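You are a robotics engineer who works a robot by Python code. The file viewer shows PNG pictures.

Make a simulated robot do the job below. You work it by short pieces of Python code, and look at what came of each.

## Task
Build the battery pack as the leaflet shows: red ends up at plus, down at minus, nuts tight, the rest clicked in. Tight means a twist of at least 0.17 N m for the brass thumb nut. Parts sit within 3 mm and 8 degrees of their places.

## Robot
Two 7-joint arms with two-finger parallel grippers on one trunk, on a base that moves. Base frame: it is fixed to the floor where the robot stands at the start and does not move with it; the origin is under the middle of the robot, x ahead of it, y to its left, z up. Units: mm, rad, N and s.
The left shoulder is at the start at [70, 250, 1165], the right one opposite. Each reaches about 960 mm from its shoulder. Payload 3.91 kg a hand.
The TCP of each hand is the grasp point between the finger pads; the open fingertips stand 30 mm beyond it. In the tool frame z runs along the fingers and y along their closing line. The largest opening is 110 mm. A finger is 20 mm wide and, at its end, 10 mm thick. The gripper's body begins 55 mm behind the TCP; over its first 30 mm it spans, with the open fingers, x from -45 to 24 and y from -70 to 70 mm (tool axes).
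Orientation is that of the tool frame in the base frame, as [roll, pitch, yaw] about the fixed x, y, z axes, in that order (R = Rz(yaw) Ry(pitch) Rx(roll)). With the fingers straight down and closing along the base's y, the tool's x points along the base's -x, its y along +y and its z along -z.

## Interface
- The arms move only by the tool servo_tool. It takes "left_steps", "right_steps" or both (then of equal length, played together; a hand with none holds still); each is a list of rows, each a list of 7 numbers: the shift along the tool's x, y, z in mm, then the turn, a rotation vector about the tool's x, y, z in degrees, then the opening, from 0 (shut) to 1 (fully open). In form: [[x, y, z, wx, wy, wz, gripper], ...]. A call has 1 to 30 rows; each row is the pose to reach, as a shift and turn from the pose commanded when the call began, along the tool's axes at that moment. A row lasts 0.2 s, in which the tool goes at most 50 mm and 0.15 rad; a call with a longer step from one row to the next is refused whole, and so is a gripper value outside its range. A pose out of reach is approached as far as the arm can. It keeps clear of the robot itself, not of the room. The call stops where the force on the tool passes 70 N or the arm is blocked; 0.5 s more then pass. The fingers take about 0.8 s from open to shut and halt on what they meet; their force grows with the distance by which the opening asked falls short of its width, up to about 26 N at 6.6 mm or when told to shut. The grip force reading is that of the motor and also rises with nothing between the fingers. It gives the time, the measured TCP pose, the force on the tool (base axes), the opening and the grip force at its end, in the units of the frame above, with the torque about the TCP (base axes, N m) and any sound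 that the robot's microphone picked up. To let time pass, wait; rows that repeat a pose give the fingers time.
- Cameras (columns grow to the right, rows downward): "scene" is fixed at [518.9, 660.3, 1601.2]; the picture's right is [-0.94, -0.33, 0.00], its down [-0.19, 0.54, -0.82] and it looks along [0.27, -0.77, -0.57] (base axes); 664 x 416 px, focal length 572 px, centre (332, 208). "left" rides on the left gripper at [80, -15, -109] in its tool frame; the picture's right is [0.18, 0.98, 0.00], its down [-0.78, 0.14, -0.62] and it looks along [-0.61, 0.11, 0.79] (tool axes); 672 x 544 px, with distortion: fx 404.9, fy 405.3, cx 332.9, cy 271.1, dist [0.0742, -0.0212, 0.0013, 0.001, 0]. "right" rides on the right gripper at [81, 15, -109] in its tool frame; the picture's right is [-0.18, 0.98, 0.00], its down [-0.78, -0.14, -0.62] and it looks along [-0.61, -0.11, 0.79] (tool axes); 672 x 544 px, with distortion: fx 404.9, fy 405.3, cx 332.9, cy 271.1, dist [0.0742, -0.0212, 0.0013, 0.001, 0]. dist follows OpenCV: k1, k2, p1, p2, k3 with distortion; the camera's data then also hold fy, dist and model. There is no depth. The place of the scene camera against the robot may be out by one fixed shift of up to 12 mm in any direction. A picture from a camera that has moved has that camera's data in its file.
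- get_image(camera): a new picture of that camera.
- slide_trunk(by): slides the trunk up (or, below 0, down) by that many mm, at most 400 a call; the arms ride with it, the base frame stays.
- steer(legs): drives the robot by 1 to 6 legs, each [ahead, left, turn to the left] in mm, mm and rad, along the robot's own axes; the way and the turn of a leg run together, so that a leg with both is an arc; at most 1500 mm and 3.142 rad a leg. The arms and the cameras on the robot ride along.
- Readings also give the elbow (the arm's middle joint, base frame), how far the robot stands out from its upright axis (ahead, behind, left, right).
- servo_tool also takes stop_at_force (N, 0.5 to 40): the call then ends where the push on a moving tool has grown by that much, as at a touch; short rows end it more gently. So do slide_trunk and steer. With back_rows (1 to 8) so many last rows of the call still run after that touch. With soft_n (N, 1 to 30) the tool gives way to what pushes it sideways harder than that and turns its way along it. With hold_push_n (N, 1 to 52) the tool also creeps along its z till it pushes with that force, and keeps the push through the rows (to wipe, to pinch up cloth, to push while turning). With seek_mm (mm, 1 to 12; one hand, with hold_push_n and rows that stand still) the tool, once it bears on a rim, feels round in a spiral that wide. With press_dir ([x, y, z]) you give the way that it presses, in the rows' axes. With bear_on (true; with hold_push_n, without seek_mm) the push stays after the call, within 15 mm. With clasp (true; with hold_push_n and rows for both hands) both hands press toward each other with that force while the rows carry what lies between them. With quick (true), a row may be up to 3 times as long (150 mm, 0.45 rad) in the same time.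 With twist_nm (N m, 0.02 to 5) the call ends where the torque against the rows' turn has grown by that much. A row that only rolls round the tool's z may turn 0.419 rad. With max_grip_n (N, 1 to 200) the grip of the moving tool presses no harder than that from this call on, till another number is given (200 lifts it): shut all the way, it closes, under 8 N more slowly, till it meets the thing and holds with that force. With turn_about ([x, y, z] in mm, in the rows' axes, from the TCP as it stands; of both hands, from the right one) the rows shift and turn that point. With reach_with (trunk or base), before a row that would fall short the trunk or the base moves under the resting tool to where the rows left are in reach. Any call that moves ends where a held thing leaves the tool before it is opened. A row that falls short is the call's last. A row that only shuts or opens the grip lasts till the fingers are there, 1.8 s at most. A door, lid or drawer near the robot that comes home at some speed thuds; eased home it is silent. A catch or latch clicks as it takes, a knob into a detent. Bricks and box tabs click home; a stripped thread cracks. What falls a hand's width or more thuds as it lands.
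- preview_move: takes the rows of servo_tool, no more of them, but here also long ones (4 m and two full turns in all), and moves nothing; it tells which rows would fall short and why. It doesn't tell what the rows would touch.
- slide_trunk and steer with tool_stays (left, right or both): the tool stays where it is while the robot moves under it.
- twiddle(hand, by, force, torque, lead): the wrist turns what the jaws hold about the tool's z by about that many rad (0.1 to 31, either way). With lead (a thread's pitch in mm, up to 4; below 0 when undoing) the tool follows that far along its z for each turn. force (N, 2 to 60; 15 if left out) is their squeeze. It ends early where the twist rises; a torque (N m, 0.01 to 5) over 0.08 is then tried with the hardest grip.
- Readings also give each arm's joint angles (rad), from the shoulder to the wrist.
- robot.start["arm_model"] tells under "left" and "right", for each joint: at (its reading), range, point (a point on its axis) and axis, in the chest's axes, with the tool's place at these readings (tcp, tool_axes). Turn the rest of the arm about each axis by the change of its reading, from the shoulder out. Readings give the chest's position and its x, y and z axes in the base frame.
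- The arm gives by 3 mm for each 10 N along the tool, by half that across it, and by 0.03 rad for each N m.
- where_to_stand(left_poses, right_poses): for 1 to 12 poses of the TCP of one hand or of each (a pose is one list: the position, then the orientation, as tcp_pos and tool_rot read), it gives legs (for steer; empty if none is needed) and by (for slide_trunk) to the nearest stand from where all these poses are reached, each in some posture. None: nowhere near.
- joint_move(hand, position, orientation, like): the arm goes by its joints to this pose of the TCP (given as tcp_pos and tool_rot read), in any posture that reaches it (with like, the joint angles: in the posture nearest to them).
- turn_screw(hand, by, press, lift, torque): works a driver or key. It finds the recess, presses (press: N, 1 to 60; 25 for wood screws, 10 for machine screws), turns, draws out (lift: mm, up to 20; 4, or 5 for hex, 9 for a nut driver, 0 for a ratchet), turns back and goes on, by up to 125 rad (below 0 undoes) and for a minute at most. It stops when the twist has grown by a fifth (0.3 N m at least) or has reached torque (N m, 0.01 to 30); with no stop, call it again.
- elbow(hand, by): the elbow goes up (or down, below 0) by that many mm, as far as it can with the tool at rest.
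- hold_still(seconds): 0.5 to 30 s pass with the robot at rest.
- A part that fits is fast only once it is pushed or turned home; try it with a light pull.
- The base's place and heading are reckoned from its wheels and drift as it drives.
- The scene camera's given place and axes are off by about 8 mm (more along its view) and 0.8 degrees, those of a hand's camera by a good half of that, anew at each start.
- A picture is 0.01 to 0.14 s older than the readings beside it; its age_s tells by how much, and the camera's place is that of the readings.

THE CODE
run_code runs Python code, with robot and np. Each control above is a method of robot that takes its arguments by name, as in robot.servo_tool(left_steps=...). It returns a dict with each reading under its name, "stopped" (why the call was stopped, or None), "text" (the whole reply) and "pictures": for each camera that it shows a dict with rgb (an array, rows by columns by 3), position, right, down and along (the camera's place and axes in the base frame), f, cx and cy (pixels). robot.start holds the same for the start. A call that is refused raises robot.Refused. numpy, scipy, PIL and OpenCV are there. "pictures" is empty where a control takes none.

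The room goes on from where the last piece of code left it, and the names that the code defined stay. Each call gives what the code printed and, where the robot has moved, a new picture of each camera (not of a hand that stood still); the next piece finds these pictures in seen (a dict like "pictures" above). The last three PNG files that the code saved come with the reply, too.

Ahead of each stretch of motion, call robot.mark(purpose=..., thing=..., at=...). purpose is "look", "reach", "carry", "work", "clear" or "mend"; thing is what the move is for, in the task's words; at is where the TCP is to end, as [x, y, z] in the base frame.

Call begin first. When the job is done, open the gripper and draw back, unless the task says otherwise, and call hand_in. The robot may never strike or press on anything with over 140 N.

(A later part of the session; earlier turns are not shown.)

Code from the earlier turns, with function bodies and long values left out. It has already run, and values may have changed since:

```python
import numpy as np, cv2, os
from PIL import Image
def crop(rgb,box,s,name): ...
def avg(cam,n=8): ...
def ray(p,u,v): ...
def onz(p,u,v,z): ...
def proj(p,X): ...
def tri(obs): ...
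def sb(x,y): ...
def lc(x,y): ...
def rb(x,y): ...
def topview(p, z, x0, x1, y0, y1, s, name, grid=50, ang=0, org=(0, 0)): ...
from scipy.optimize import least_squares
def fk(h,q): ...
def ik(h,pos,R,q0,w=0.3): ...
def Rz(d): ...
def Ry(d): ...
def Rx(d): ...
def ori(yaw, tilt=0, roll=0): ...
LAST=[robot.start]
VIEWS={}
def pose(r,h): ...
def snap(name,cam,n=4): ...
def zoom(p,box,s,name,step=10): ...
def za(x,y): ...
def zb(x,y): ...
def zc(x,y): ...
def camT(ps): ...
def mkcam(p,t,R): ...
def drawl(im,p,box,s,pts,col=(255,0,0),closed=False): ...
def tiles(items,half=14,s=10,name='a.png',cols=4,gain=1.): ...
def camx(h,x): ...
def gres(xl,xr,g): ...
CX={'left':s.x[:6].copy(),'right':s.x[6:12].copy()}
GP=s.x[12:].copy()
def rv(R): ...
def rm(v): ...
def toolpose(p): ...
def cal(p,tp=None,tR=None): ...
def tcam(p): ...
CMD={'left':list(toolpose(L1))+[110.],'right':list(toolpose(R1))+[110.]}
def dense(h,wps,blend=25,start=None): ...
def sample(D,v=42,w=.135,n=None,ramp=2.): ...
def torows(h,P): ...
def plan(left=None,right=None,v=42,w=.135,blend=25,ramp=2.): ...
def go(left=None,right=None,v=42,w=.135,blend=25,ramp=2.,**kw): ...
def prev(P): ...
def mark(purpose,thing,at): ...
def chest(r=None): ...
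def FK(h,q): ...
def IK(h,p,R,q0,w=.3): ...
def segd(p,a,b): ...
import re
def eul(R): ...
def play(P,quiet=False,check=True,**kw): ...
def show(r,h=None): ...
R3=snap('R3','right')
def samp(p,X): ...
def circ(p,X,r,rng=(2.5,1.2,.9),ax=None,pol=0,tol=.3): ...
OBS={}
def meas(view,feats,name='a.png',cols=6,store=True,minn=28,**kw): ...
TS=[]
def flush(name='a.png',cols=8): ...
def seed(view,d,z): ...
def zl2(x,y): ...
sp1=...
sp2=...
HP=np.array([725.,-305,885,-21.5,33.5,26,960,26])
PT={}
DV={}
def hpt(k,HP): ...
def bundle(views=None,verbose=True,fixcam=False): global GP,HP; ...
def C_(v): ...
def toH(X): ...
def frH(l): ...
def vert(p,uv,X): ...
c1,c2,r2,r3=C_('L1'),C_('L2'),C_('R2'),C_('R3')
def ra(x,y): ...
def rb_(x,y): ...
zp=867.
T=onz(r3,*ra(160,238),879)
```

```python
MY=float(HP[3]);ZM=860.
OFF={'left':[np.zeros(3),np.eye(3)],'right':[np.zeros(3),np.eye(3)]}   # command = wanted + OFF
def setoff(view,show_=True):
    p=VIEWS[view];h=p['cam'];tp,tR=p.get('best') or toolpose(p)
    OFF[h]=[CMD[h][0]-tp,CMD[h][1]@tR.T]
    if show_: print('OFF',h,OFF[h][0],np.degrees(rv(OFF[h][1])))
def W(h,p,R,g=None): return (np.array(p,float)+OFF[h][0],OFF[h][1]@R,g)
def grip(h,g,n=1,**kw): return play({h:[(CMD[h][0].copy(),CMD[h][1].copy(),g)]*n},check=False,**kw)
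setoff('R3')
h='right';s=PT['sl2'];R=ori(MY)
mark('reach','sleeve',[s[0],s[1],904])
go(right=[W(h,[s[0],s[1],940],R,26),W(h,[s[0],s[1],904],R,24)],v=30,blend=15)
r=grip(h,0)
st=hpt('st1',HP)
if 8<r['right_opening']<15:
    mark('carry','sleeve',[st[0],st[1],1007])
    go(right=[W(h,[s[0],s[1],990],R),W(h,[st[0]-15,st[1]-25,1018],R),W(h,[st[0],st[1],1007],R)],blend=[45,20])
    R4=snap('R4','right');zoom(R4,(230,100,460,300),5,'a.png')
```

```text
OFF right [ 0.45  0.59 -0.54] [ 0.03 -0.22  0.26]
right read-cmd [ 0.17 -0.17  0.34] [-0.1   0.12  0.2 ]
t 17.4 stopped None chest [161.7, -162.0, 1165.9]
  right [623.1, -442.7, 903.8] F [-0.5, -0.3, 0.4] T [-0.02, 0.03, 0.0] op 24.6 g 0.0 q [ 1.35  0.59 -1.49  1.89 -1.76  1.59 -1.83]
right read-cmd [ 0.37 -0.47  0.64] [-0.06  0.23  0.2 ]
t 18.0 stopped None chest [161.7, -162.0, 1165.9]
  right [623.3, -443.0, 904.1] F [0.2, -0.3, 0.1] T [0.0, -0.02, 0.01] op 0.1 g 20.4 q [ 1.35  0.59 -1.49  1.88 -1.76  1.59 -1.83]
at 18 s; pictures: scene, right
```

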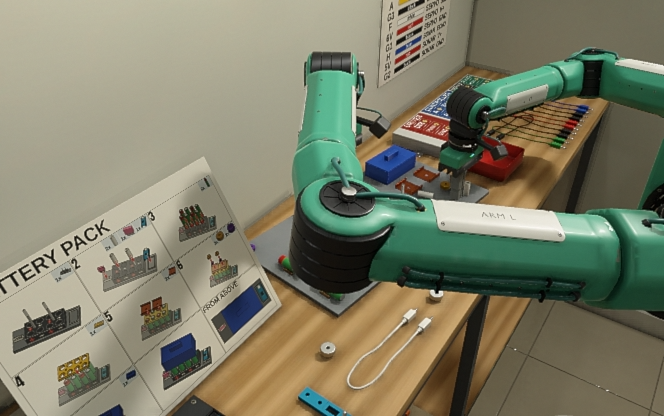

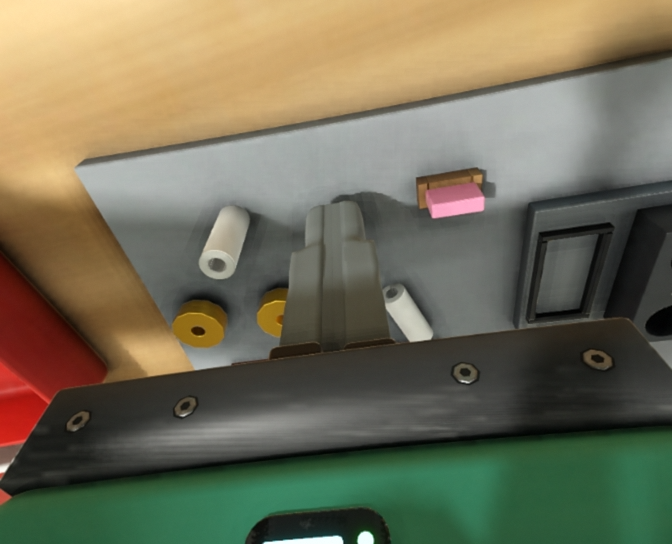

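```python
R4=snap('R4','right');S1=snap('S1','scene',6)
meas('R4',{'sl1':(PT['sl1'],6.6)});meas('R4',{'n1':(PT['n1'],3)},rng=(1.2,.8));TS.clear()
bundle(verbose=False);print(PT['sl1'],PT['sl2'],PT['n1'],R4['best'][0],DV['R4'])
box=(260,150,500,360);im=zoom(R4,box,5.5,None);c=C_('R4')
an=np.linspace(0,2*np.pi,40);U=np.c_[np.cos(an),np.sin(an),0*an]
for z in (860,890): drawl(im,c,box,5.5,np.r_[PT['sl2'][:2],z]+6.6*U)
Image.fromarray(im).save('a.png');zoom(S1,(400,130,510,210),10,'b.png');print(r['text'])
```

```text
R4 sl1 [ 606.08 -485.52  889.56] 6.83 52
R4 n1 [ 641.5  -535.    869.19] 3.06 54
CX [ 1.92 -3.07  0.46  0.03 -0.24  0.35] [ 0.92 -2.27  2.08 -0.39  0.18  0.19]
HP [ 731.79 -302.97  883.17  -21.7    34.15   26.02  955.32   26.  ] [0.59 0.42 0.89 0.14 0.15 0.09 0.74 1.  ]
[ 606.08 -485.64  889.33] [ 622.49 -443.11  890.17] [ 640.68 -533.76  870.37] [ 622.64 -443.3   904.3 ] [-0.07 -0.   -0.08  0.01 -0.    0.02]
time: 18.0
left_tcp_pos: [810.3, -137.0, 1061.8]
left_tool_rot: [-3.14, 0.003, 2.765]
left_wrist_force: [-0.8, -0.2, -0.7]
left_mean force: [0.16, 0.18, -0.04]
left_ft_torque: [-0.01, 0.0, 0.0]
left_opening: 71.1
left_grasp_force: 0.0
left_joint angles: [1.772, 0.798, -1.62, 1.702, -1.424, 1.641, -2.265]
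left_elbow: [670.0, 206.5, 1222.2]
right_tcp_pos: [623.3, -443.0, 904.1]
right_tool_rot: [-3.141, 0.0, 2.771]
right_wrist_force: [0.2, -0.3, 0.1]
right_mean force: [0.26, -0.06, 0.15]
right_ft_torque: [0.0, -0.02, 0.01]
right_opening: 0.1
right_grasp_force: 20.4
right_joint angles: [1.354, 0.59, -1.489, 1.885, -1.758, 1.588, -1.831]
right_elbow: [383.7, -729.2, 1094.4]
right joints allow a turn about the tool's z of: [4.887, -1.047]
trunk travel left (down, up): [-600.0, 340.0]
robot x, y, heading: [153.0, -163.9, -0.341]
stands out: [661.0, 290.0, 597.0, 525.0]
chest position: [161.7, -162.0, 1165.9]
chest axes: [[0.9414, -0.3374, -0.0042], [0.3374, 0.9414, -0.0004], [0.0041, -0.001, 1.0]]
at 18 s; pictures: a.png, b.png
```

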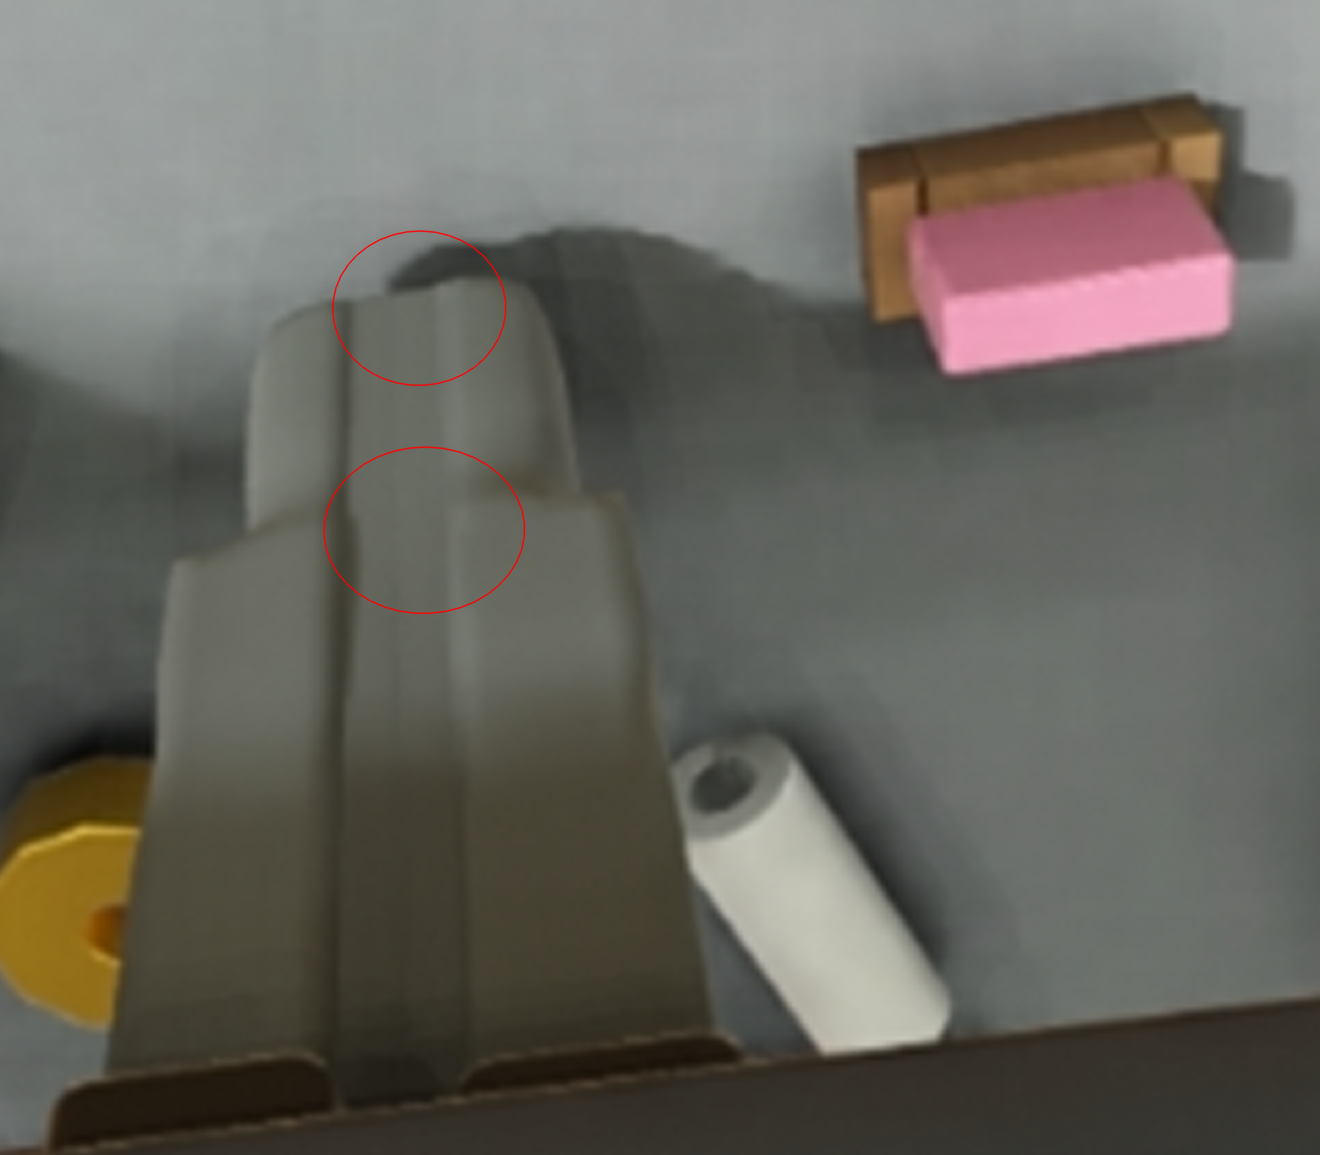

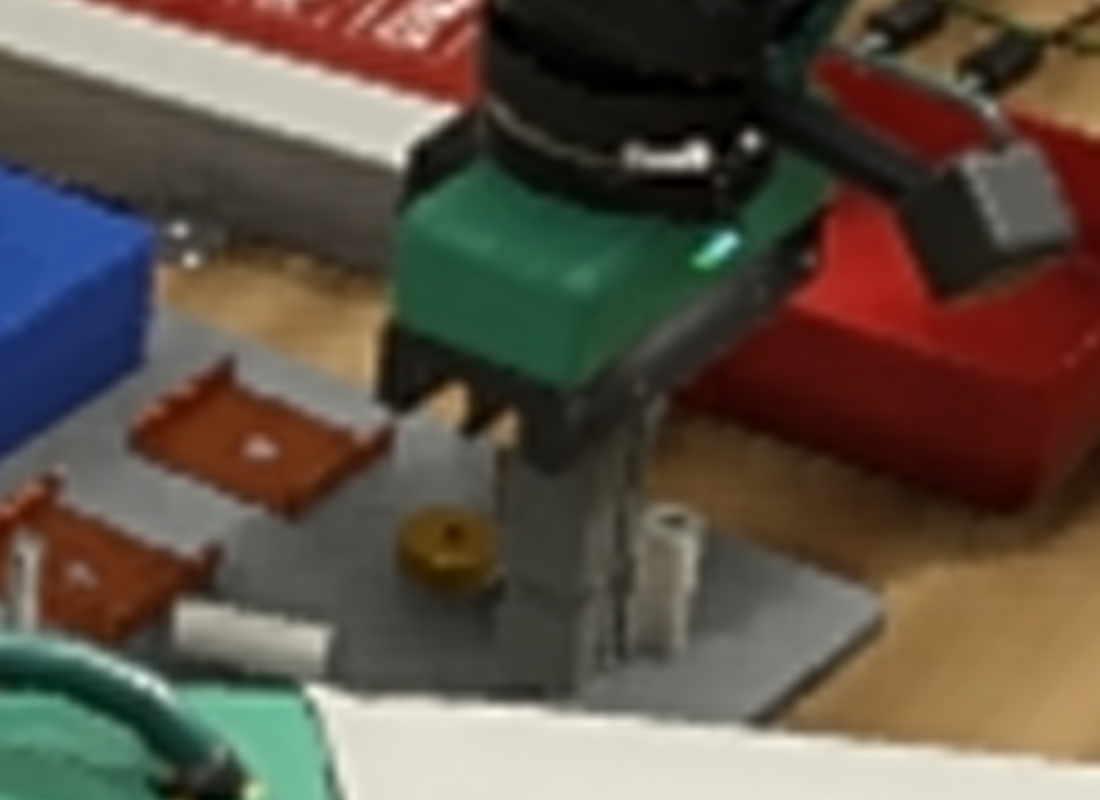

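```python
c=C_('R4');print('lying',onz(c,260+722/5.5,150+785/5.5,866.6),onz(c,260+888/5.5,150+1035/5.5,866.6))
setoff('R4');s=PT['sl1'];s0=PT['sl2']
mark('reach','sleeve',[s[0],s[1],904])
go(right=[W(h,[s0[0],s0[1],938],R,12),W(h,[s[0],s[1],938],R,22),W(h,[s[0],s[1],902],R,20)],v=25,blend=14)
R5=snap('R5','right');box=(250,140,420,300);im=zoom(R5,box,6,None);c=tcam(R5)
for z in (12,42): drawl(im,c,box,6,np.r_[0,0,z]+6.6*U)
Image.fromarray(im).save('a.png')
```

```text
lying [ 672.11 -443.02  866.6 ] [ 707.91 -443.74  866.6 ]
OFF right [ 0.29  0.77 -0.85] [ 0.14 -0.23 -0.19]
right read-cmd [-0.67 -0.83  0.25] [-0.08  0.14  0.25]
t 19.7 stopped None chest [161.6, -162.2, 1165.9]
  right [605.7, -485.7, 901.4] F [0.0, 1.4, -0.5] T [0.0, -0.01, 0.0] op 20.2 g 0.0 q [ 1.34  0.7  -1.48  1.93 -1.76  1.57 -1.89]
at 20 s; pictures: scene, right, a.png
```

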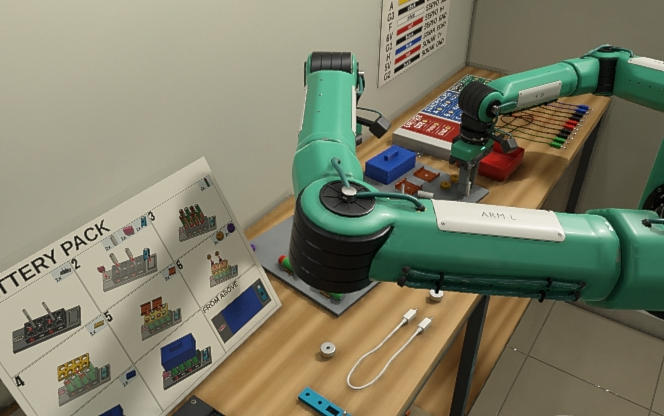

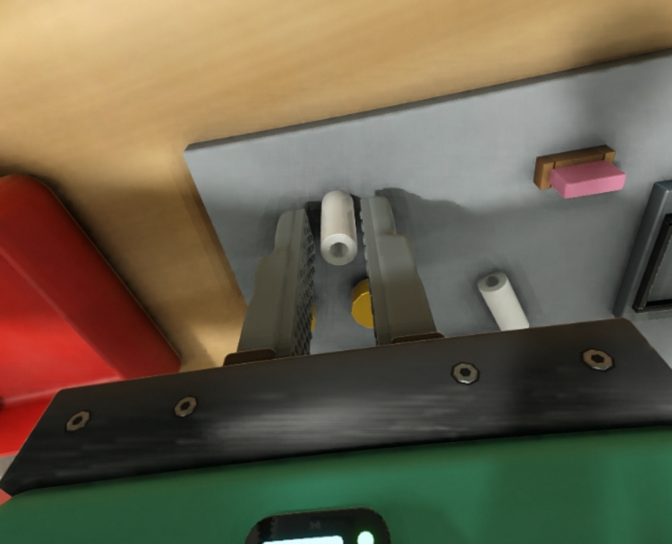

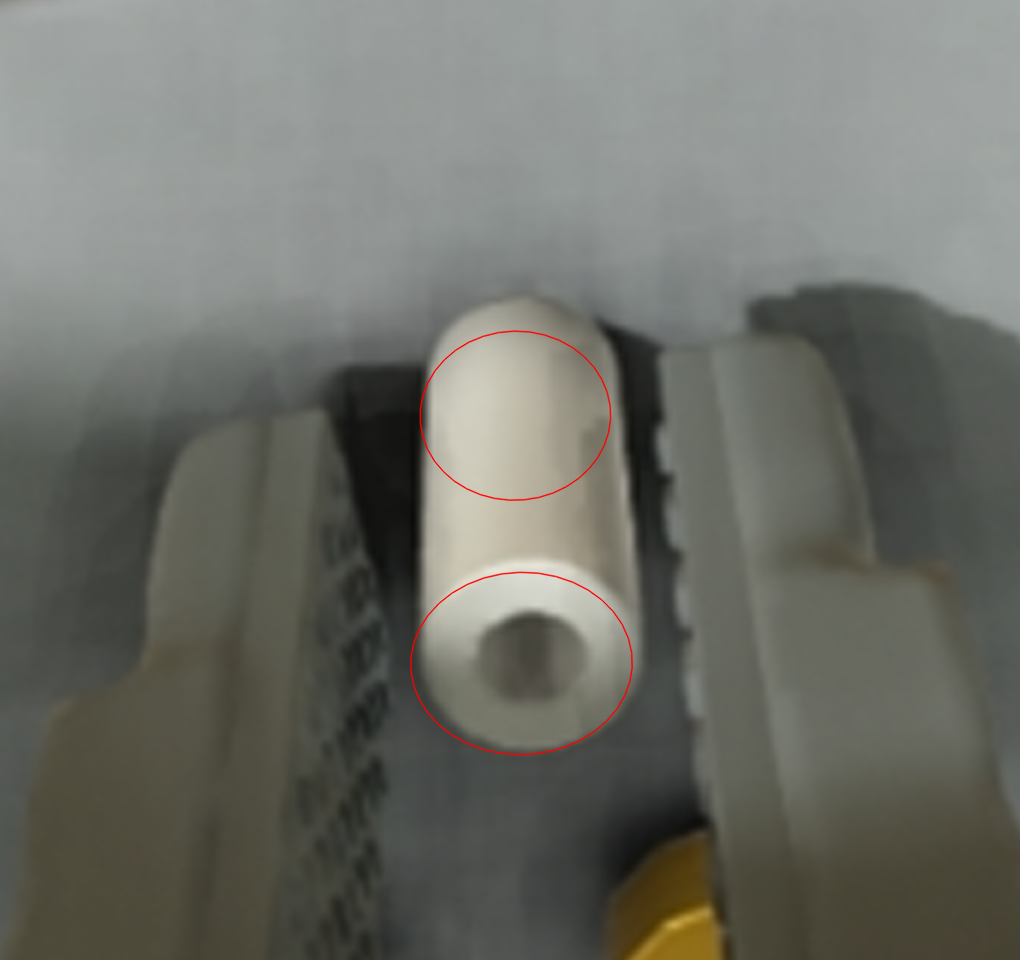

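```python
meas('R5',{'sl1':(PT['sl1'],6.6)});TS.clear()
r=grip(h,0,max_grip_n=6)
R6=snap('R6','right');box=(250,140,420,300);im=zoom(R6,box,6,None);c=tcam(R6)
for z in (12,42): drawl(im,c,box,6,np.r_[0,0,z]+6.6*U)
Image.fromarray(im).save('a.png')
```

```text
R5 sl1 [ 605.94 -484.88  889.33] 6.78 55
right read-cmd [-0.77 -1.03  0.75] [ 0.02  0.23 -0.21]
t 20.7 stopped None chest [161.5, -162.2, 1165.9]
  right [605.6, -485.9, 901.9] F [0.6, -0.7, 0.8] T [0.0, -0.01, 0.01] op 12.8 g 3.7 q [ 1.34  0.7  -1.48  1.93 -1.76  1.58 -1.88]
at 21 s; pictures: scene, right, a.png
```

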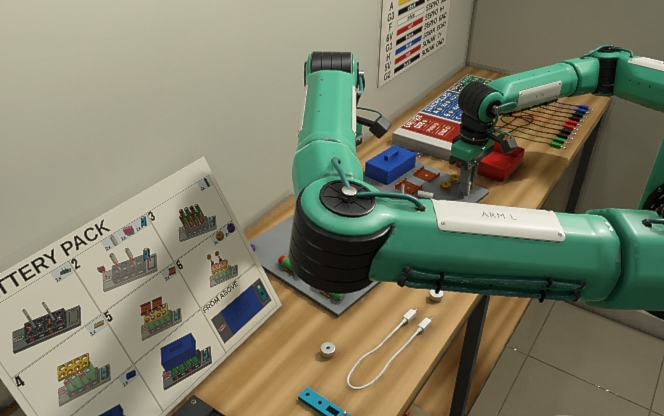

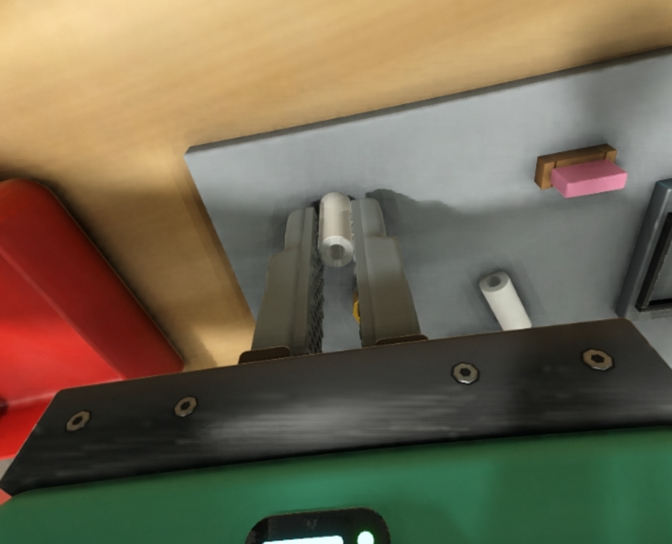

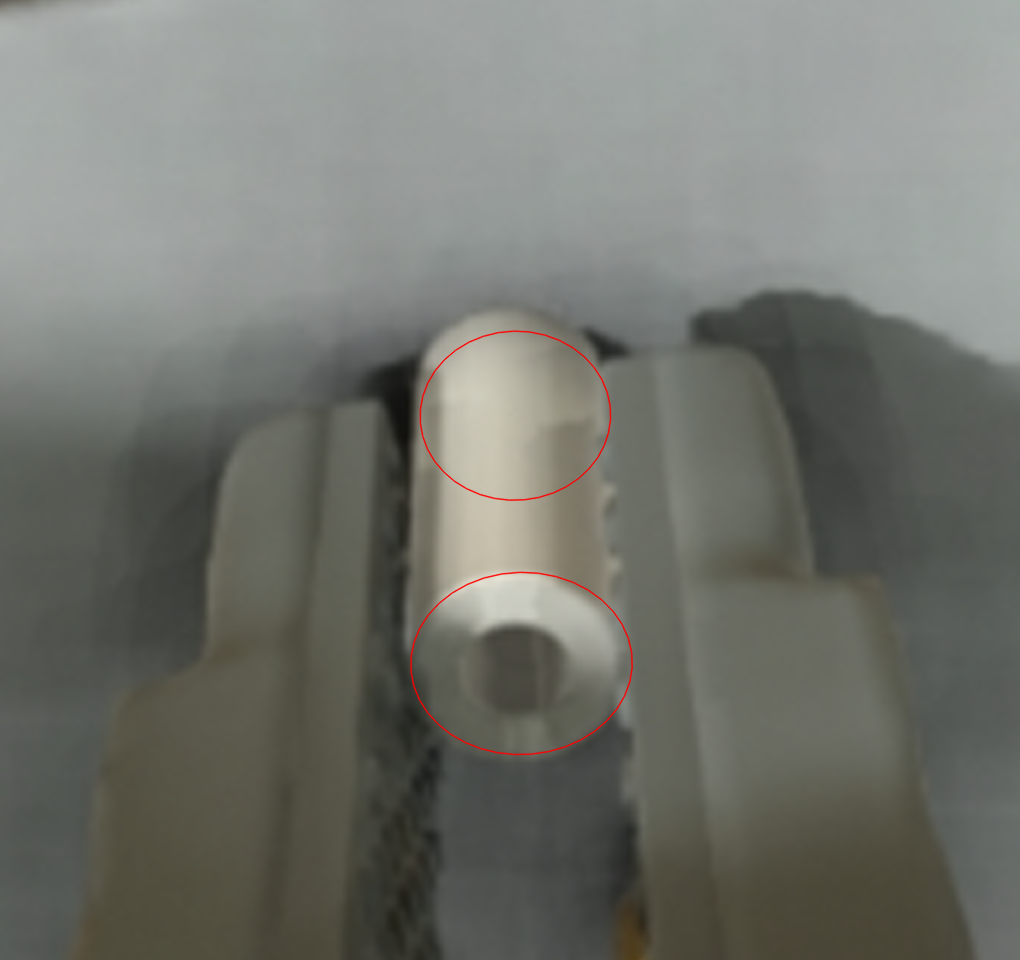

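```python
st=hpt('st1',HP);mark('carry','sleeve',[st[0],st[1],1008])
go(right=[W(h,[s[0],s[1],985],R),W(h,[st[0]-20,st[1]-35,1020],R),W(h,[st[0],st[1],1008],R)],blend=[55,20])
R7=snap('R7','right')
def holes(view,ks=None,**kw): return meas(view,{k:(hpt(k,HP),9.55) for k in (ks or [a+b for a in'fb' for b in'1234'])},**kw)
holes('R7');flush('b.png')
box=(250,120,420,300);im=zoom(R7,box,6,None);c=tcam(R7)
for z in (12,45): drawl(im,c,box,6,np.r_[0,0,z]+6.6*U)
drawl(im,C_('R7'),box,6,st+2.5*U,(0,255,255))
Image.fromarray(im).save('a.png')
```

```text
right read-cmd [-1.    0.13 -0.15] [-0.04  0.25 -0.21]
t 23.2 stopped None chest [161.3, -163.1, 1165.3]
  right [740.7, -277.9, 1007.0] F [0.4, -0.5, 0.1] T [-0.02, 0.0, -0.03] op 12.8 g 3.8 q [ 1.54  0.08 -1.44  1.4  -1.63  1.69 -1.79]
R7 f1 [ 729.93 -260.76  883.17] 9.63 52
R7 f2 [ 720.33 -285.1   883.17] 9.62 56
R7 f3 [ 710.6  -309.34  883.17] 9.59 56
R7 f4 [ 700.97 -333.5   883.17] 9.6 58
R7 b1 [ 761.74 -273.43  883.17] 9.54 56
R7 b2 [ 751.99 -297.96  883.17] 9.4 44
R7 b3 [ 742.36 -321.87  883.17] 9.55 56
R7 b4 [ 732.67 -346.12  883.17] 9.53 38
at 23 s; pictures: scene, right, b.png, a.png
```

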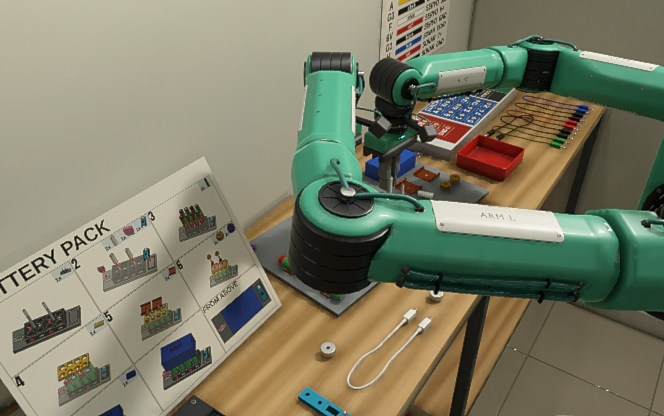

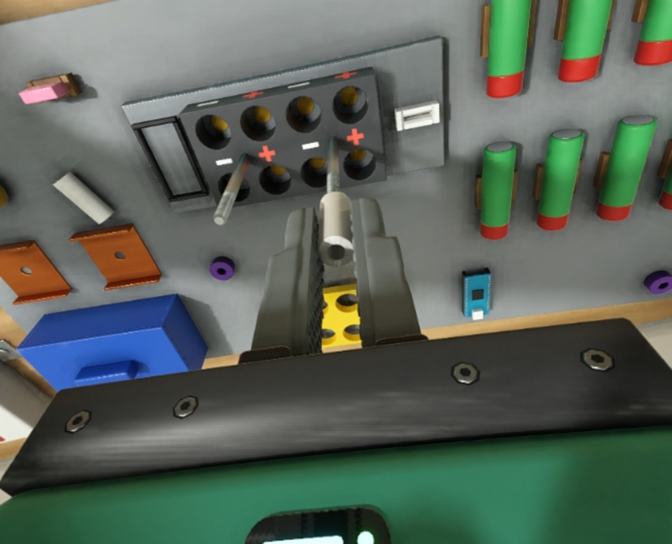

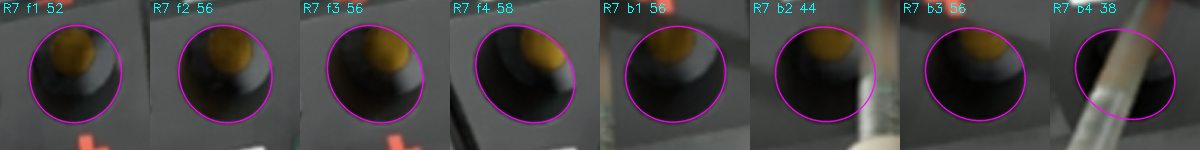

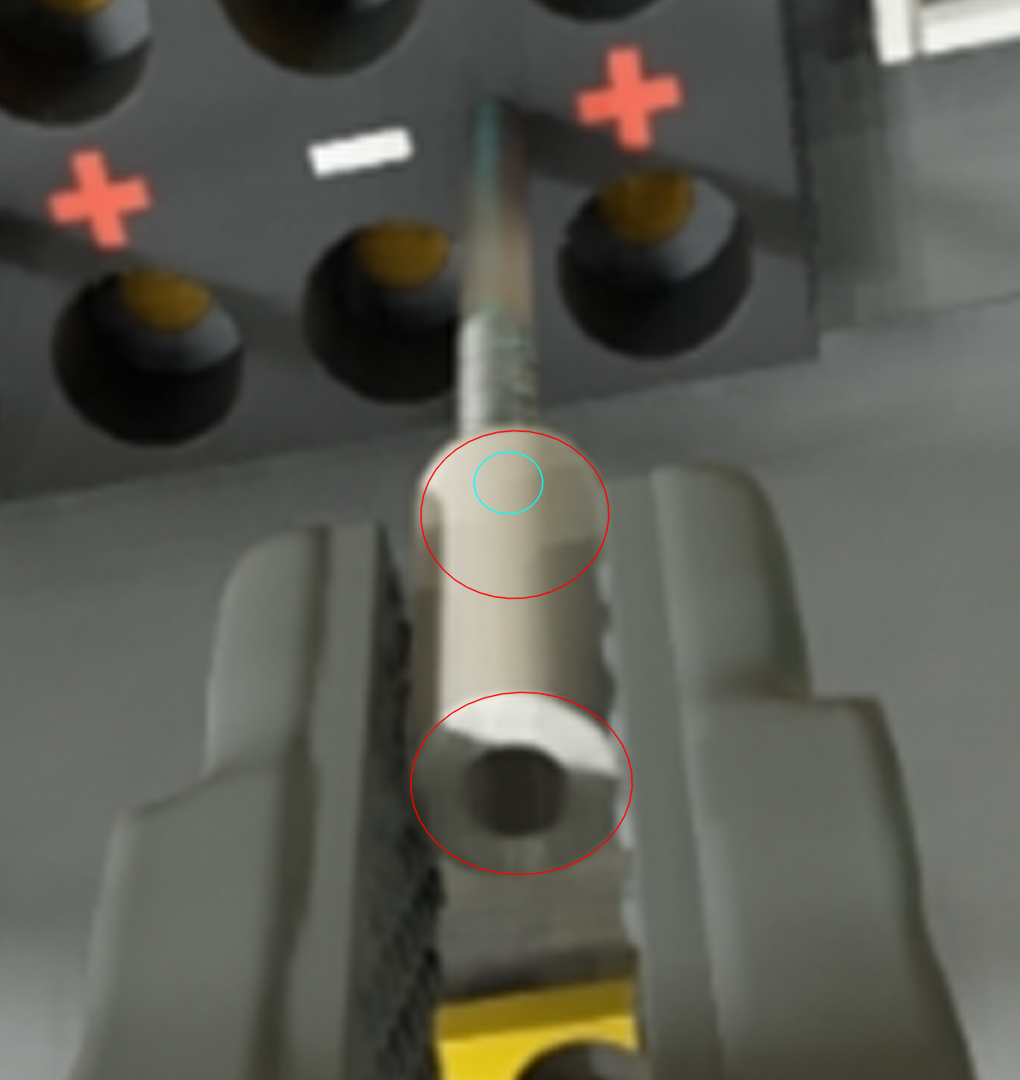

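```python
meas('R7',{'w1':(PT['w1'],3.1)},rng=(1.5,.8));meas('R7',seed('R7',{'w2':(659,286,3.1)},866),rng=(1.5,.8))
meas('R7',seed('R7',{'p1':(121,256,3.2),'p2':(26.5,270,3.2)},861),rng=(1.5,.8))
meas('L1',seed('L1',{'p1':(252.4,224.6,3.2)},861),rng=(1.5,.8));meas('R2',seed('R2',{'p2':(319,301,3.2)},861),rng=(1.5,.8))
meas('R7',{'st2':(hpt('st2',HP),2.)},rng=(1.2,.8))
flush('b.png')
bundle()
setoff('R7')
c=tcam(R7);o=circ(c,[0,0,12],3.2,rng=(1.2,.8));print('bore',o['X'],o['r'],o['n']);o=circ(c,[0,0,12],6.6,rng=(1.2,.8));print('od',o['X'],o['r'],o['n'])
tp,tR=R7['best'];print('stud in tool',tR.T@(hpt('st1',HP)-tp))
zoom(R7,(30,140,250,290),6,'a.png');
```

```text
R7 w1 [ 786.07 -409.63  865.49] 2.69 58
R7 w2 [ 981.58 -130.88  866.  ] 2.92 57
R7 p1 [ 735.82 -465.55  861.  ] 3.48 54
R7 p2 [ 708.31 -533.55  861.  ] 2.91 54
L1 p1 [ 735.23 -465.99  861.  ] 3.15 58
R2 p2 [ 706.97 -535.5   861.  ] 3.18 56
R7 st2 [ 721.78 -328.17  955.32] 2.04 60
L1 [-0.43  0.59  0.5  -0.06 -0.02 -0.02] rms 0.12 {}
L2 [-0.37 -0.58  0.3  -0.01  0.02  0.01] rms 0.07 {}
R2 [ 0.62 -0.19  0.06  0.03 -0.01 -0.02] rms 0.07 {}
R3 [-0.13  0.27 -0.53  0.    0.04 -0.02] rms 0.07 {}
R4 [-0.07 -0.01 -0.08  0.01 -0.    0.02] rms 0.05 {}
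R5 [ 0.08 -0.5   0.22 -0.   -0.   -0.  ] rms 0.02 {}
R7 [ 0.31  0.41 -0.48 -0.05 -0.    0.01] rms 0.12 {}
CX [ 1.9  -3.08  0.44  0.03 -0.22  0.35] [ 0.91 -2.25  2.07 -0.38  0.18  0.2 ]
HP [ 731.4  -302.98  883.62  -21.72   34.07   26.    955.83   26.  ] [0.49 0.35 0.77 0.1  0.12 0.08 0.66 1.  ]
sl1 [ 605.86 -485.29  889.85] [0.71 0.79 1.66]
sl2 [ 622.28 -442.89  890.61] [0.74 0.52 1.66]
n1 [ 640.48 -533.48  870.68] [0.86 1.06 1.6 ]
n2 [ 655.8  -494.05  871.24] [1.05 0.92 2.05]
w1 [ 786.07 -408.89  865.85] [0.69 0.44 0.91]
yf1 [ 869.51 -315.87  874.95] [0.86 0.53 1.04]
yf2 [ 859.77 -340.09  875.17] [0.84 0.54 1.03]
yf3 [ 850.12 -364.24  875.12] [0.82 0.56 1.03]
yf4 [ 840.4  -388.45  875.28] [0.81 0.58 1.04]
yb1 [ 900.98 -328.54  875.12] [0.97 0.57 1.09]
yb2 [ 891.51 -352.68  875.1 ] [0.95 0.58 1.08]
yb3 [ 881.56 -376.74  875.37] [0.93 0.61 1.08]
yb4 [ 871.84 -400.83  875.39] [0.91 0.63 1.08]
w2 [ 981.38 -130.8   865.76] [1.72 0.74 1.68]
p1 [ 736.46 -466.69  859.06] [0.65 0.68 1.14]
p2 [ 709.12 -536.84  857.85] [0.65 0.76 1.04]
OFF right [ 0.81 -0.55  0.02] [ 0.12 -0.24  0.25]
bore [-0.33 -0.43 12.  ] 3.2262789876447435 58
od [-0.09 -0.56 12.  ] 6.643416801174959 43
stud in tool [-0.65 -1.22 51.3 ]
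at 23 s; pictures: b.png, a.png
```

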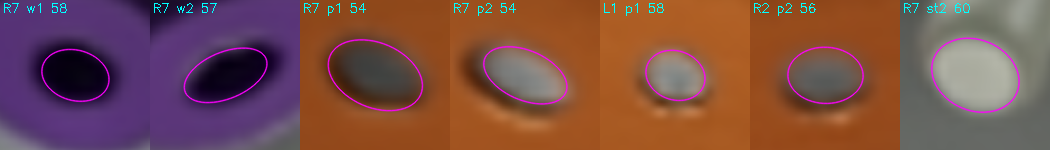

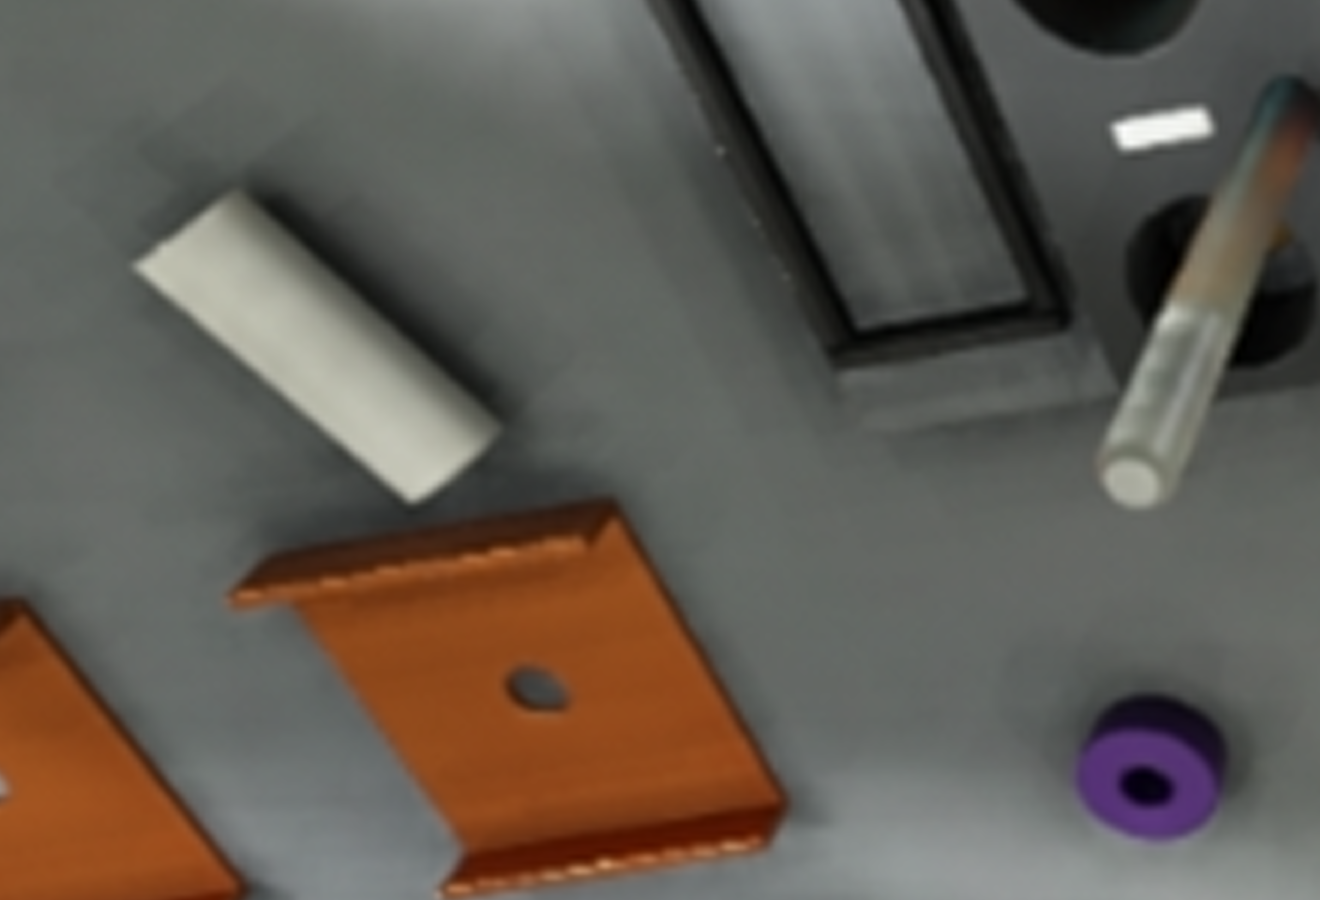

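```python
st=hpt('st1',HP);R=ori(MY)
hold=np.array([-.25,-.5,45.])
def tcp_for(X,R,hold): return np.array(X,float)-R@hold
mark('carry','sleeve',tcp_for([st[0],st[1],HP[2]],R,hold))
r=go(right=[W(h,tcp_for([st[0],st[1],st[2]+3],R,hold),R),W(h,tcp_for([st[0],st[1],HP[2]-1],R,hold),R)],v=6,blend=1,ramp=1,stop_at_force=4)
R8=snap('R8','right');box=(250,120,420,300);im=zoom(R8,box,5,None);c=tcam(R8)
for z in (12,45): drawl(im,c,box,5,np.r_[0,0,z]+6.6*U)
Image.fromarray(im).save('a.png')
```

```text
right read-cmd [-1.29  1.42 -0.65] [-0.03 -0.11 -0.13]
t 26.9 stopped None chest [161.4, -163.1, 1165.3]
  right [740.5, -277.4, 927.0] F [0.7, -0.2, 0.1] T [0.01, -0.02, 0.03] op 12.8 g 4.4 q [ 1.44  0.09 -1.51  1.4  -1.72  1.59 -1.8 ]
at 27 s; pictures: scene, right, a.png
```

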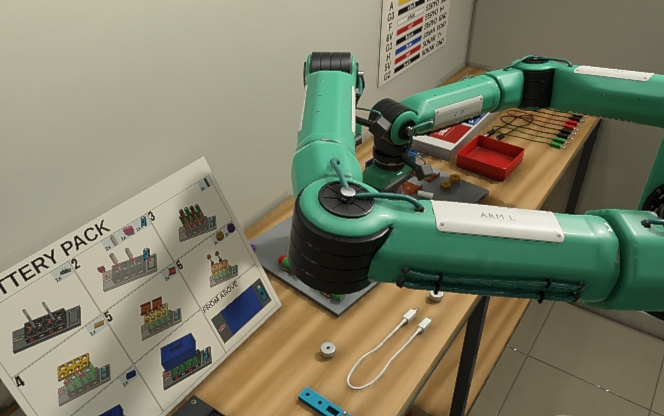

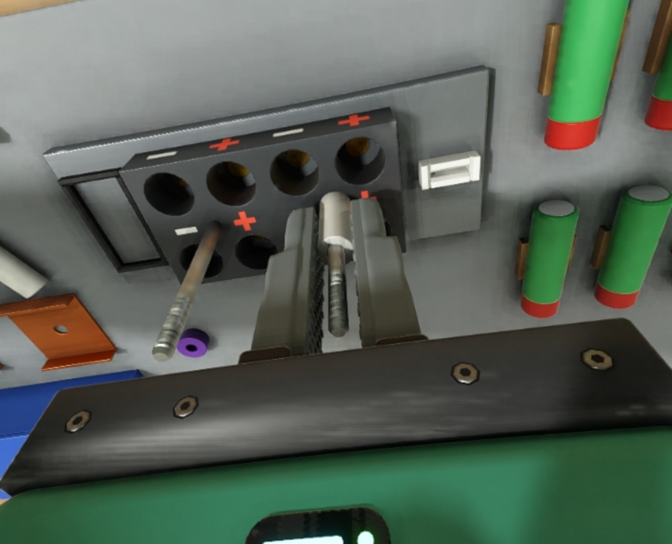

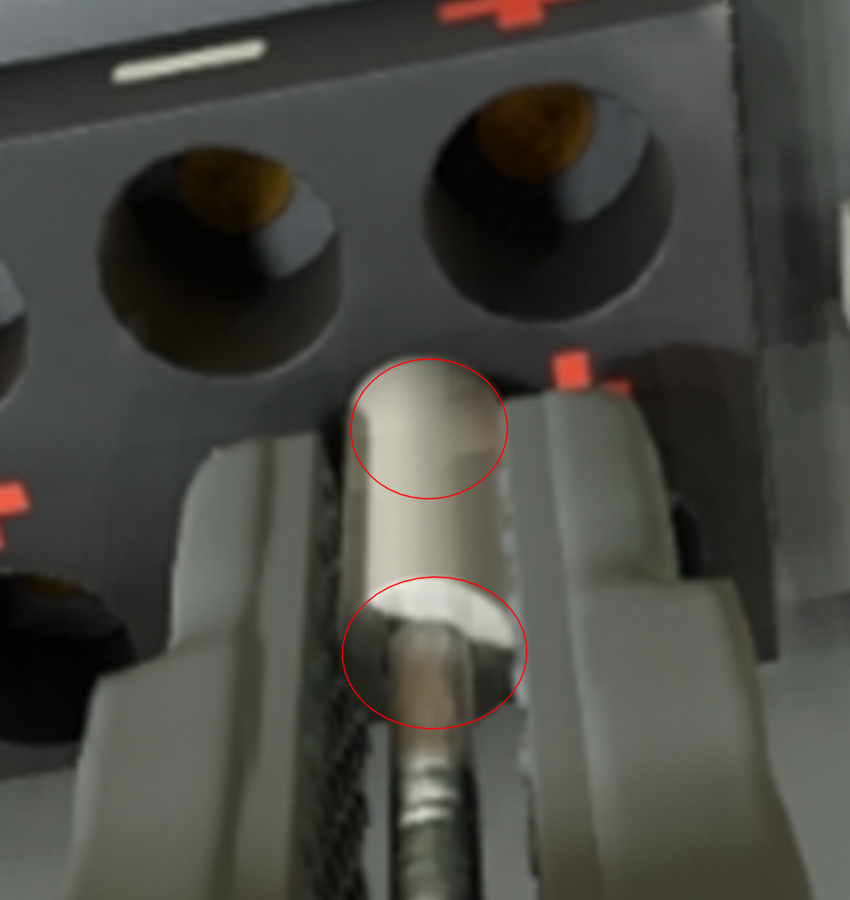

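```python
holes('R8',['f1','f2','f3','f4']);meas('R8',{'st2':(hpt('st2',HP),2.)},rng=(1.2,.8));meas('R8',{'w1':(PT['w1'],3.)},rng=(1.5,.8));TS.clear()
bundle(verbose=False);setoff('R8');tp,tR=R8['best'];print('block in tool',tR.T@(np.r_[hpt('st1',HP)[:2],HP[2]]-tp))
def down(h,d,step=1.,**kw):
    p,R_,g=CMD[h];n=max(int(np.ceil(abs(d)/step)),1)
    return play({h:[(p+[0,0,-d*(i+1)/n],R_,g) for i in range(n)]},check=False,**kw)
mark('work','sleeve',CMD[h][0]-[0,0,4])
r=down(h,7,1.,stop_at_force=12,max_grip_n=14)
R9=snap('R9','right');box=(250,120,420,300);im=zoom(R9,box,5,None);c=tcam(R9)
for z in (12,45): drawl(im,c,box,5,np.r_[0,0,z]+6.6*U)
Image.fromarray(im).save('a.png')
```

```text
R8 f1 [ 729.85 -259.69  883.62] 9.58 55
R8 f2 [ 720.22 -284.03  883.62] 9.57 58
R8 f3 [ 710.56 -308.23  883.62] 9.59 59
R8 f4 [ 700.97 -332.42  883.62] 9.56 60
R8 st2 [ 721.62 -326.62  955.83] 1.97 53
R8 w1 [ 785.79 -408.39  865.85] 2.84 59
CX [ 1.9  -3.08  0.44  0.03 -0.22  0.35] [ 0.91 -2.26  2.08 -0.38  0.18  0.19]
HP [ 731.37 -302.86  883.64  -21.7    34.07   26.03  955.82   26.  ] [0.43 0.32 0.69 0.09 0.11 0.07 0.59 1.  ]
OFF right [ 0.32 -0.32 -0.47] [0.   0.21 0.17]
block in tool [ 0.67 -0.55 44.47]
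right read-cmd [-0.79  1.32  6.15] [-0.08 -0.08 -0.13]
t 28.9 stopped stopped in row 7 (right hand): the force on the tool changed by as much as was asked; the commanded pose now lies on the row's line, as far along as the tool got chest [161.3, -163.1, 1165.1]
  right [741.0, -277.5, 926.8] F [0.5, 0.4, 0.7] T [0.02, -0.01, -0.03] op 12.3 g 12.4 q [ 1.44  0.09 -1.51  1.4  -1.72  1.59 -1.81]
  > stopped in row 7 (right hand): the force on the tool changed by as much as was asked; the commanded pose now lies on the row's line, as far along as the tool got
at 29 s; pictures: scene, a.png
```

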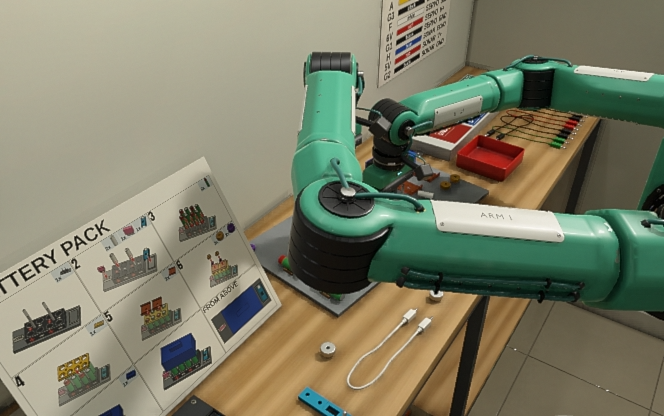

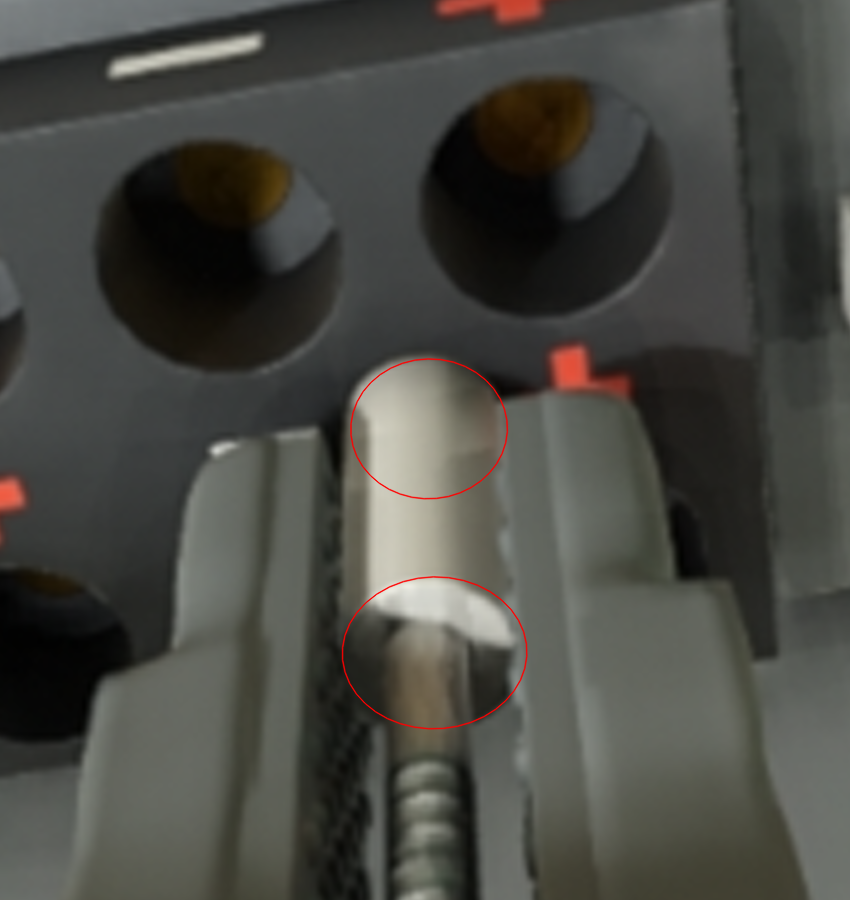

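```python
print(r['text'])
def play(P,quiet=False,check=True,**kw):
    n=len(next(iter(P.values())));nc=int(np.ceil(n/30));m=int(np.ceil(n/nc))
    if check:
        idx=np.unique(np.linspace(0,n-1,min(n,30)).round().astype(int))
        t=robot.preview_move(**{h+'_steps':torows(h,[P[h][i] for i in idx]) for h in P})['text']
        if 'short' in t: raise RuntimeError('preview: '+t)
    for i in range(0,n,m):
        r=robot.servo_tool(**{h+'_steps':torows(h,P[h][i:i+m]) for h in P},**kw)
        bad=bool(r['stopped']) or 'out of reach' in r['text']
        for h in P:
            rows=[tuple(CMD[h])]+list(P[h][i:i+m]);e=rows[-1];tp,tR=pose(r,h)
            if bad:
                x=tp+OFF[h][0];best=None
                for a,b in zip(rows,rows[1:]):
                    d=b[0]-a[0];f=np.clip(np.dot(x-a[0],d)/max(d@d,1e-9),0,1);q=a[0]+f*d
                    if best is None or np.linalg.norm(q-x)<best[0]: best=(np.linalg.norm(q-x),q,a[1]@rm(rv(a[1].T@b[1])*f),b[2])
                e=best[1:]
            CMD[h]=[e[0].copy(),e[1].copy(),e[2]]
            if not quiet: print(h,'cmd',e[0],'read-cmd',tp-e[0],np.degrees(rv(tR@e[1].T)))
        LAST[0]=r
        if not quiet or bad: show(r,list(P)[0] if len(P)==1 else None)
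        if bad: break
    return r
def show(r,h=None):
    LAST[0]=r
    print(' t',r['time'],'STOP' if r['stopped'] else '','chest z',r['chest position'][2])
    for hh in ([h] if h else ['left','right']):
        print(' ',hh,r[hh+'_tcp_pos'],'F',r.get(hh+'_mean force',r[hh+'_wrist_force']),'T',r[hh+'_ft_torque'],'op',r[hh+'_opening'],'g',r[hh+'_grasp_force'],'q',np.round(r[hh+'_joint angles'],2))
    for l in r['text'].split('\n'):
        if not any(l.startswith(k) for k in('time','left_','right_','trunk travel','robot x','stands out','chest','left joints allow','right joints allow')): print('  >',l.split('; the commanded pose')[0])
CMD['right']=[np.array([741.79,-278.82,926.6]),OFF['right'][1]@R,0.]
CMD['right'][1]=rm(np.radians([.03,.11,.13]))@pose(LAST[0],'right')[1]
def rel(h,ds,**kw):
    p,R_,g=CMD[h];return play({h:[(p+np.array([0,0,d] if np.isscalar(d) else d,float),R_,g) for d in ds]},check=False,**kw)
r=rel(h,[.7,1.4,1.4,1.4,1.4])
```

```text
time: 28.9
left_tcp_pos: [810.9, -137.4, 1062.4]
left_tool_rot: [-3.14, 0.003, 2.765]
left_wrist_force: [-0.3, -0.9, 1.5]
left_ft_torque: [0.0, -0.02, -0.02]
left_opening: 71.1
left_grasp_force: 0.1
left_joint angles: [1.772, 0.796, -1.62, 1.702, -1.424, 1.642, -2.265]
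left_elbow: [670.8, 207.8, 1222.3]
right_tcp_pos: [741.0, -277.5, 926.8]
right_tool_rot: [3.139, 0.005, 2.765]
right_wrist_force: [0.5, 0.4, 0.7]
right_ft_torque: [0.02, -0.01, -0.03]
right_opening: 12.3
right_grasp_force: 12.4
right_joint angles: [1.44, 0.089, -1.511, 1.398, -1.717, 1.588, -1.806]
right_elbow: [505.0, -571.3, 1112.7]
right joints allow a turn about the tool's z of: [4.887, -1.047]
trunk travel left (down, up): [-601.0, 339.0]
robot x, y, heading: [153.0, -163.9, -0.341]
stands out: [661.0, 290.0, 598.0, 330.0]
chest position: [161.3, -163.1, 1165.1]
chest axes: [[0.9413, -0.3375, -0.0044], [0.3375, 0.9413, -0.0013], [0.0045, -0.0003, 1.0]]
stopped in row 7 (right hand): the force on the tool changed by as much as was asked; the commanded pose now lies on the row's line, as far along as the tool got
right cmd [ 741.79 -278.82  928.  ] read-cmd [-0.09 -0.18  1.4 ] [ 0.02 -0.13 -0.13]
 t 29.9  chest z 1165.2
  right [741.7, -279.0, 929.4] F [0.01, 1.15, -0.67] T [0.02, -0.01, 0.0] op 12.3 g 12.5 q [ 1.44  0.09 -1.51  1.4  -1.72  1.59 -1.81]
at 30 s; pictures: scene
```

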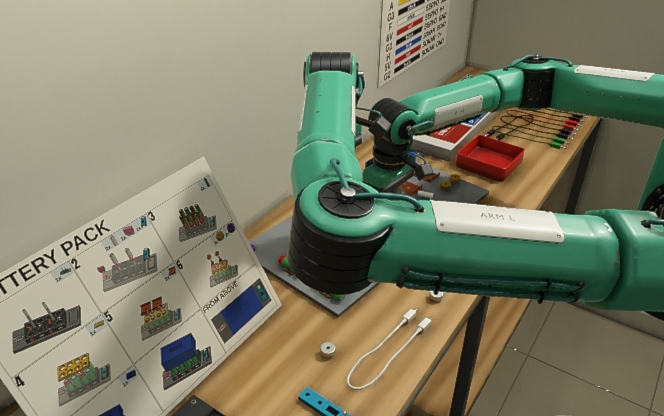

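```python
R10=snap('R10','right')
import io,contextlib
def hush(f,*a,**k):
    with contextlib.redirect_stdout(io.StringIO()): return f(*a,**k)
def locate(view,pr=(1.,.12),verbose=True):
    # tool pose of this view from known holder features
    p=VIEWS[view];tp,tR=toolpose(p);fs=[f for (v,f) in OBS if v==view and (hpt(f,HP) is not None or f in PT)]
    X=np.array([hpt(f,HP) if hpt(f,HP) is not None else PT[f] for f in fs]);uv=np.array([OBS[(view,f)] for f in fs])
    def res(d): return np.r_[((proj(cal(p,tp+d[:3],rm(np.radians(d[3:]))@tR),X)-uv)/.2).ravel(),d[:3]/pr[0],d[3:]/pr[1]]
    s=least_squares(res,np.zeros(6),loss='soft_l1',f_scale=2.5);d=s.x;p['best']=(tp+d[:3],rm(np.radians(d[3:]))@tR);DV[view]=d
    if verbose: print(view,'tcp',p['best'][0],'corr',d,'n',len(fs),'rms px',(np.sqrt((s.fun[:-6]**2).mean())*.2).round(2))
    return p['best']
for v in('R8','R9','R10'):
    hush(holes,v,['f1','f2','f3','f4']);hush(meas,v,{'st2':(hpt('st2',HP),2.)},rng=(1.8,.8));hush(meas,v,{'w1':(PT['w1'],3.)},rng=(1.5,.8));TS.clear();locate(v)
    o=circ(tcam(VIEWS[v]),[0,0,12],6.6,rng=(1.2,.8));print(o['X'])
box=(270,160,400,290)
Image.fromarray(np.hstack([zoom(VIEWS[v],box,4,None) for v in('R8','R9','R10')])).save('a.png')
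```

```text
R8 tcp [ 741.47 -278.51  928.1 ] corr [ 0.17 -0.53 -0.12 -0.   -0.01  0.01] n 6 rms px 0.09
[-0.04 -0.88 12.  ]
R9 tcp [ 742.09 -278.62  927.82] corr [ 0.32 -0.55 -0.19  0.02  0.01  0.01] n 6 rms px 0.05
[ 0.12 -0.86 12.  ]
R10 tcp [ 741.6  -279.33  928.73] corr [ 0.51  0.08 -0.73 -0.03 -0.05  0.04] n 6 rms px 0.06
[-0.36 -0.87 12.  ]
at 30 s; pictures: a.png
```

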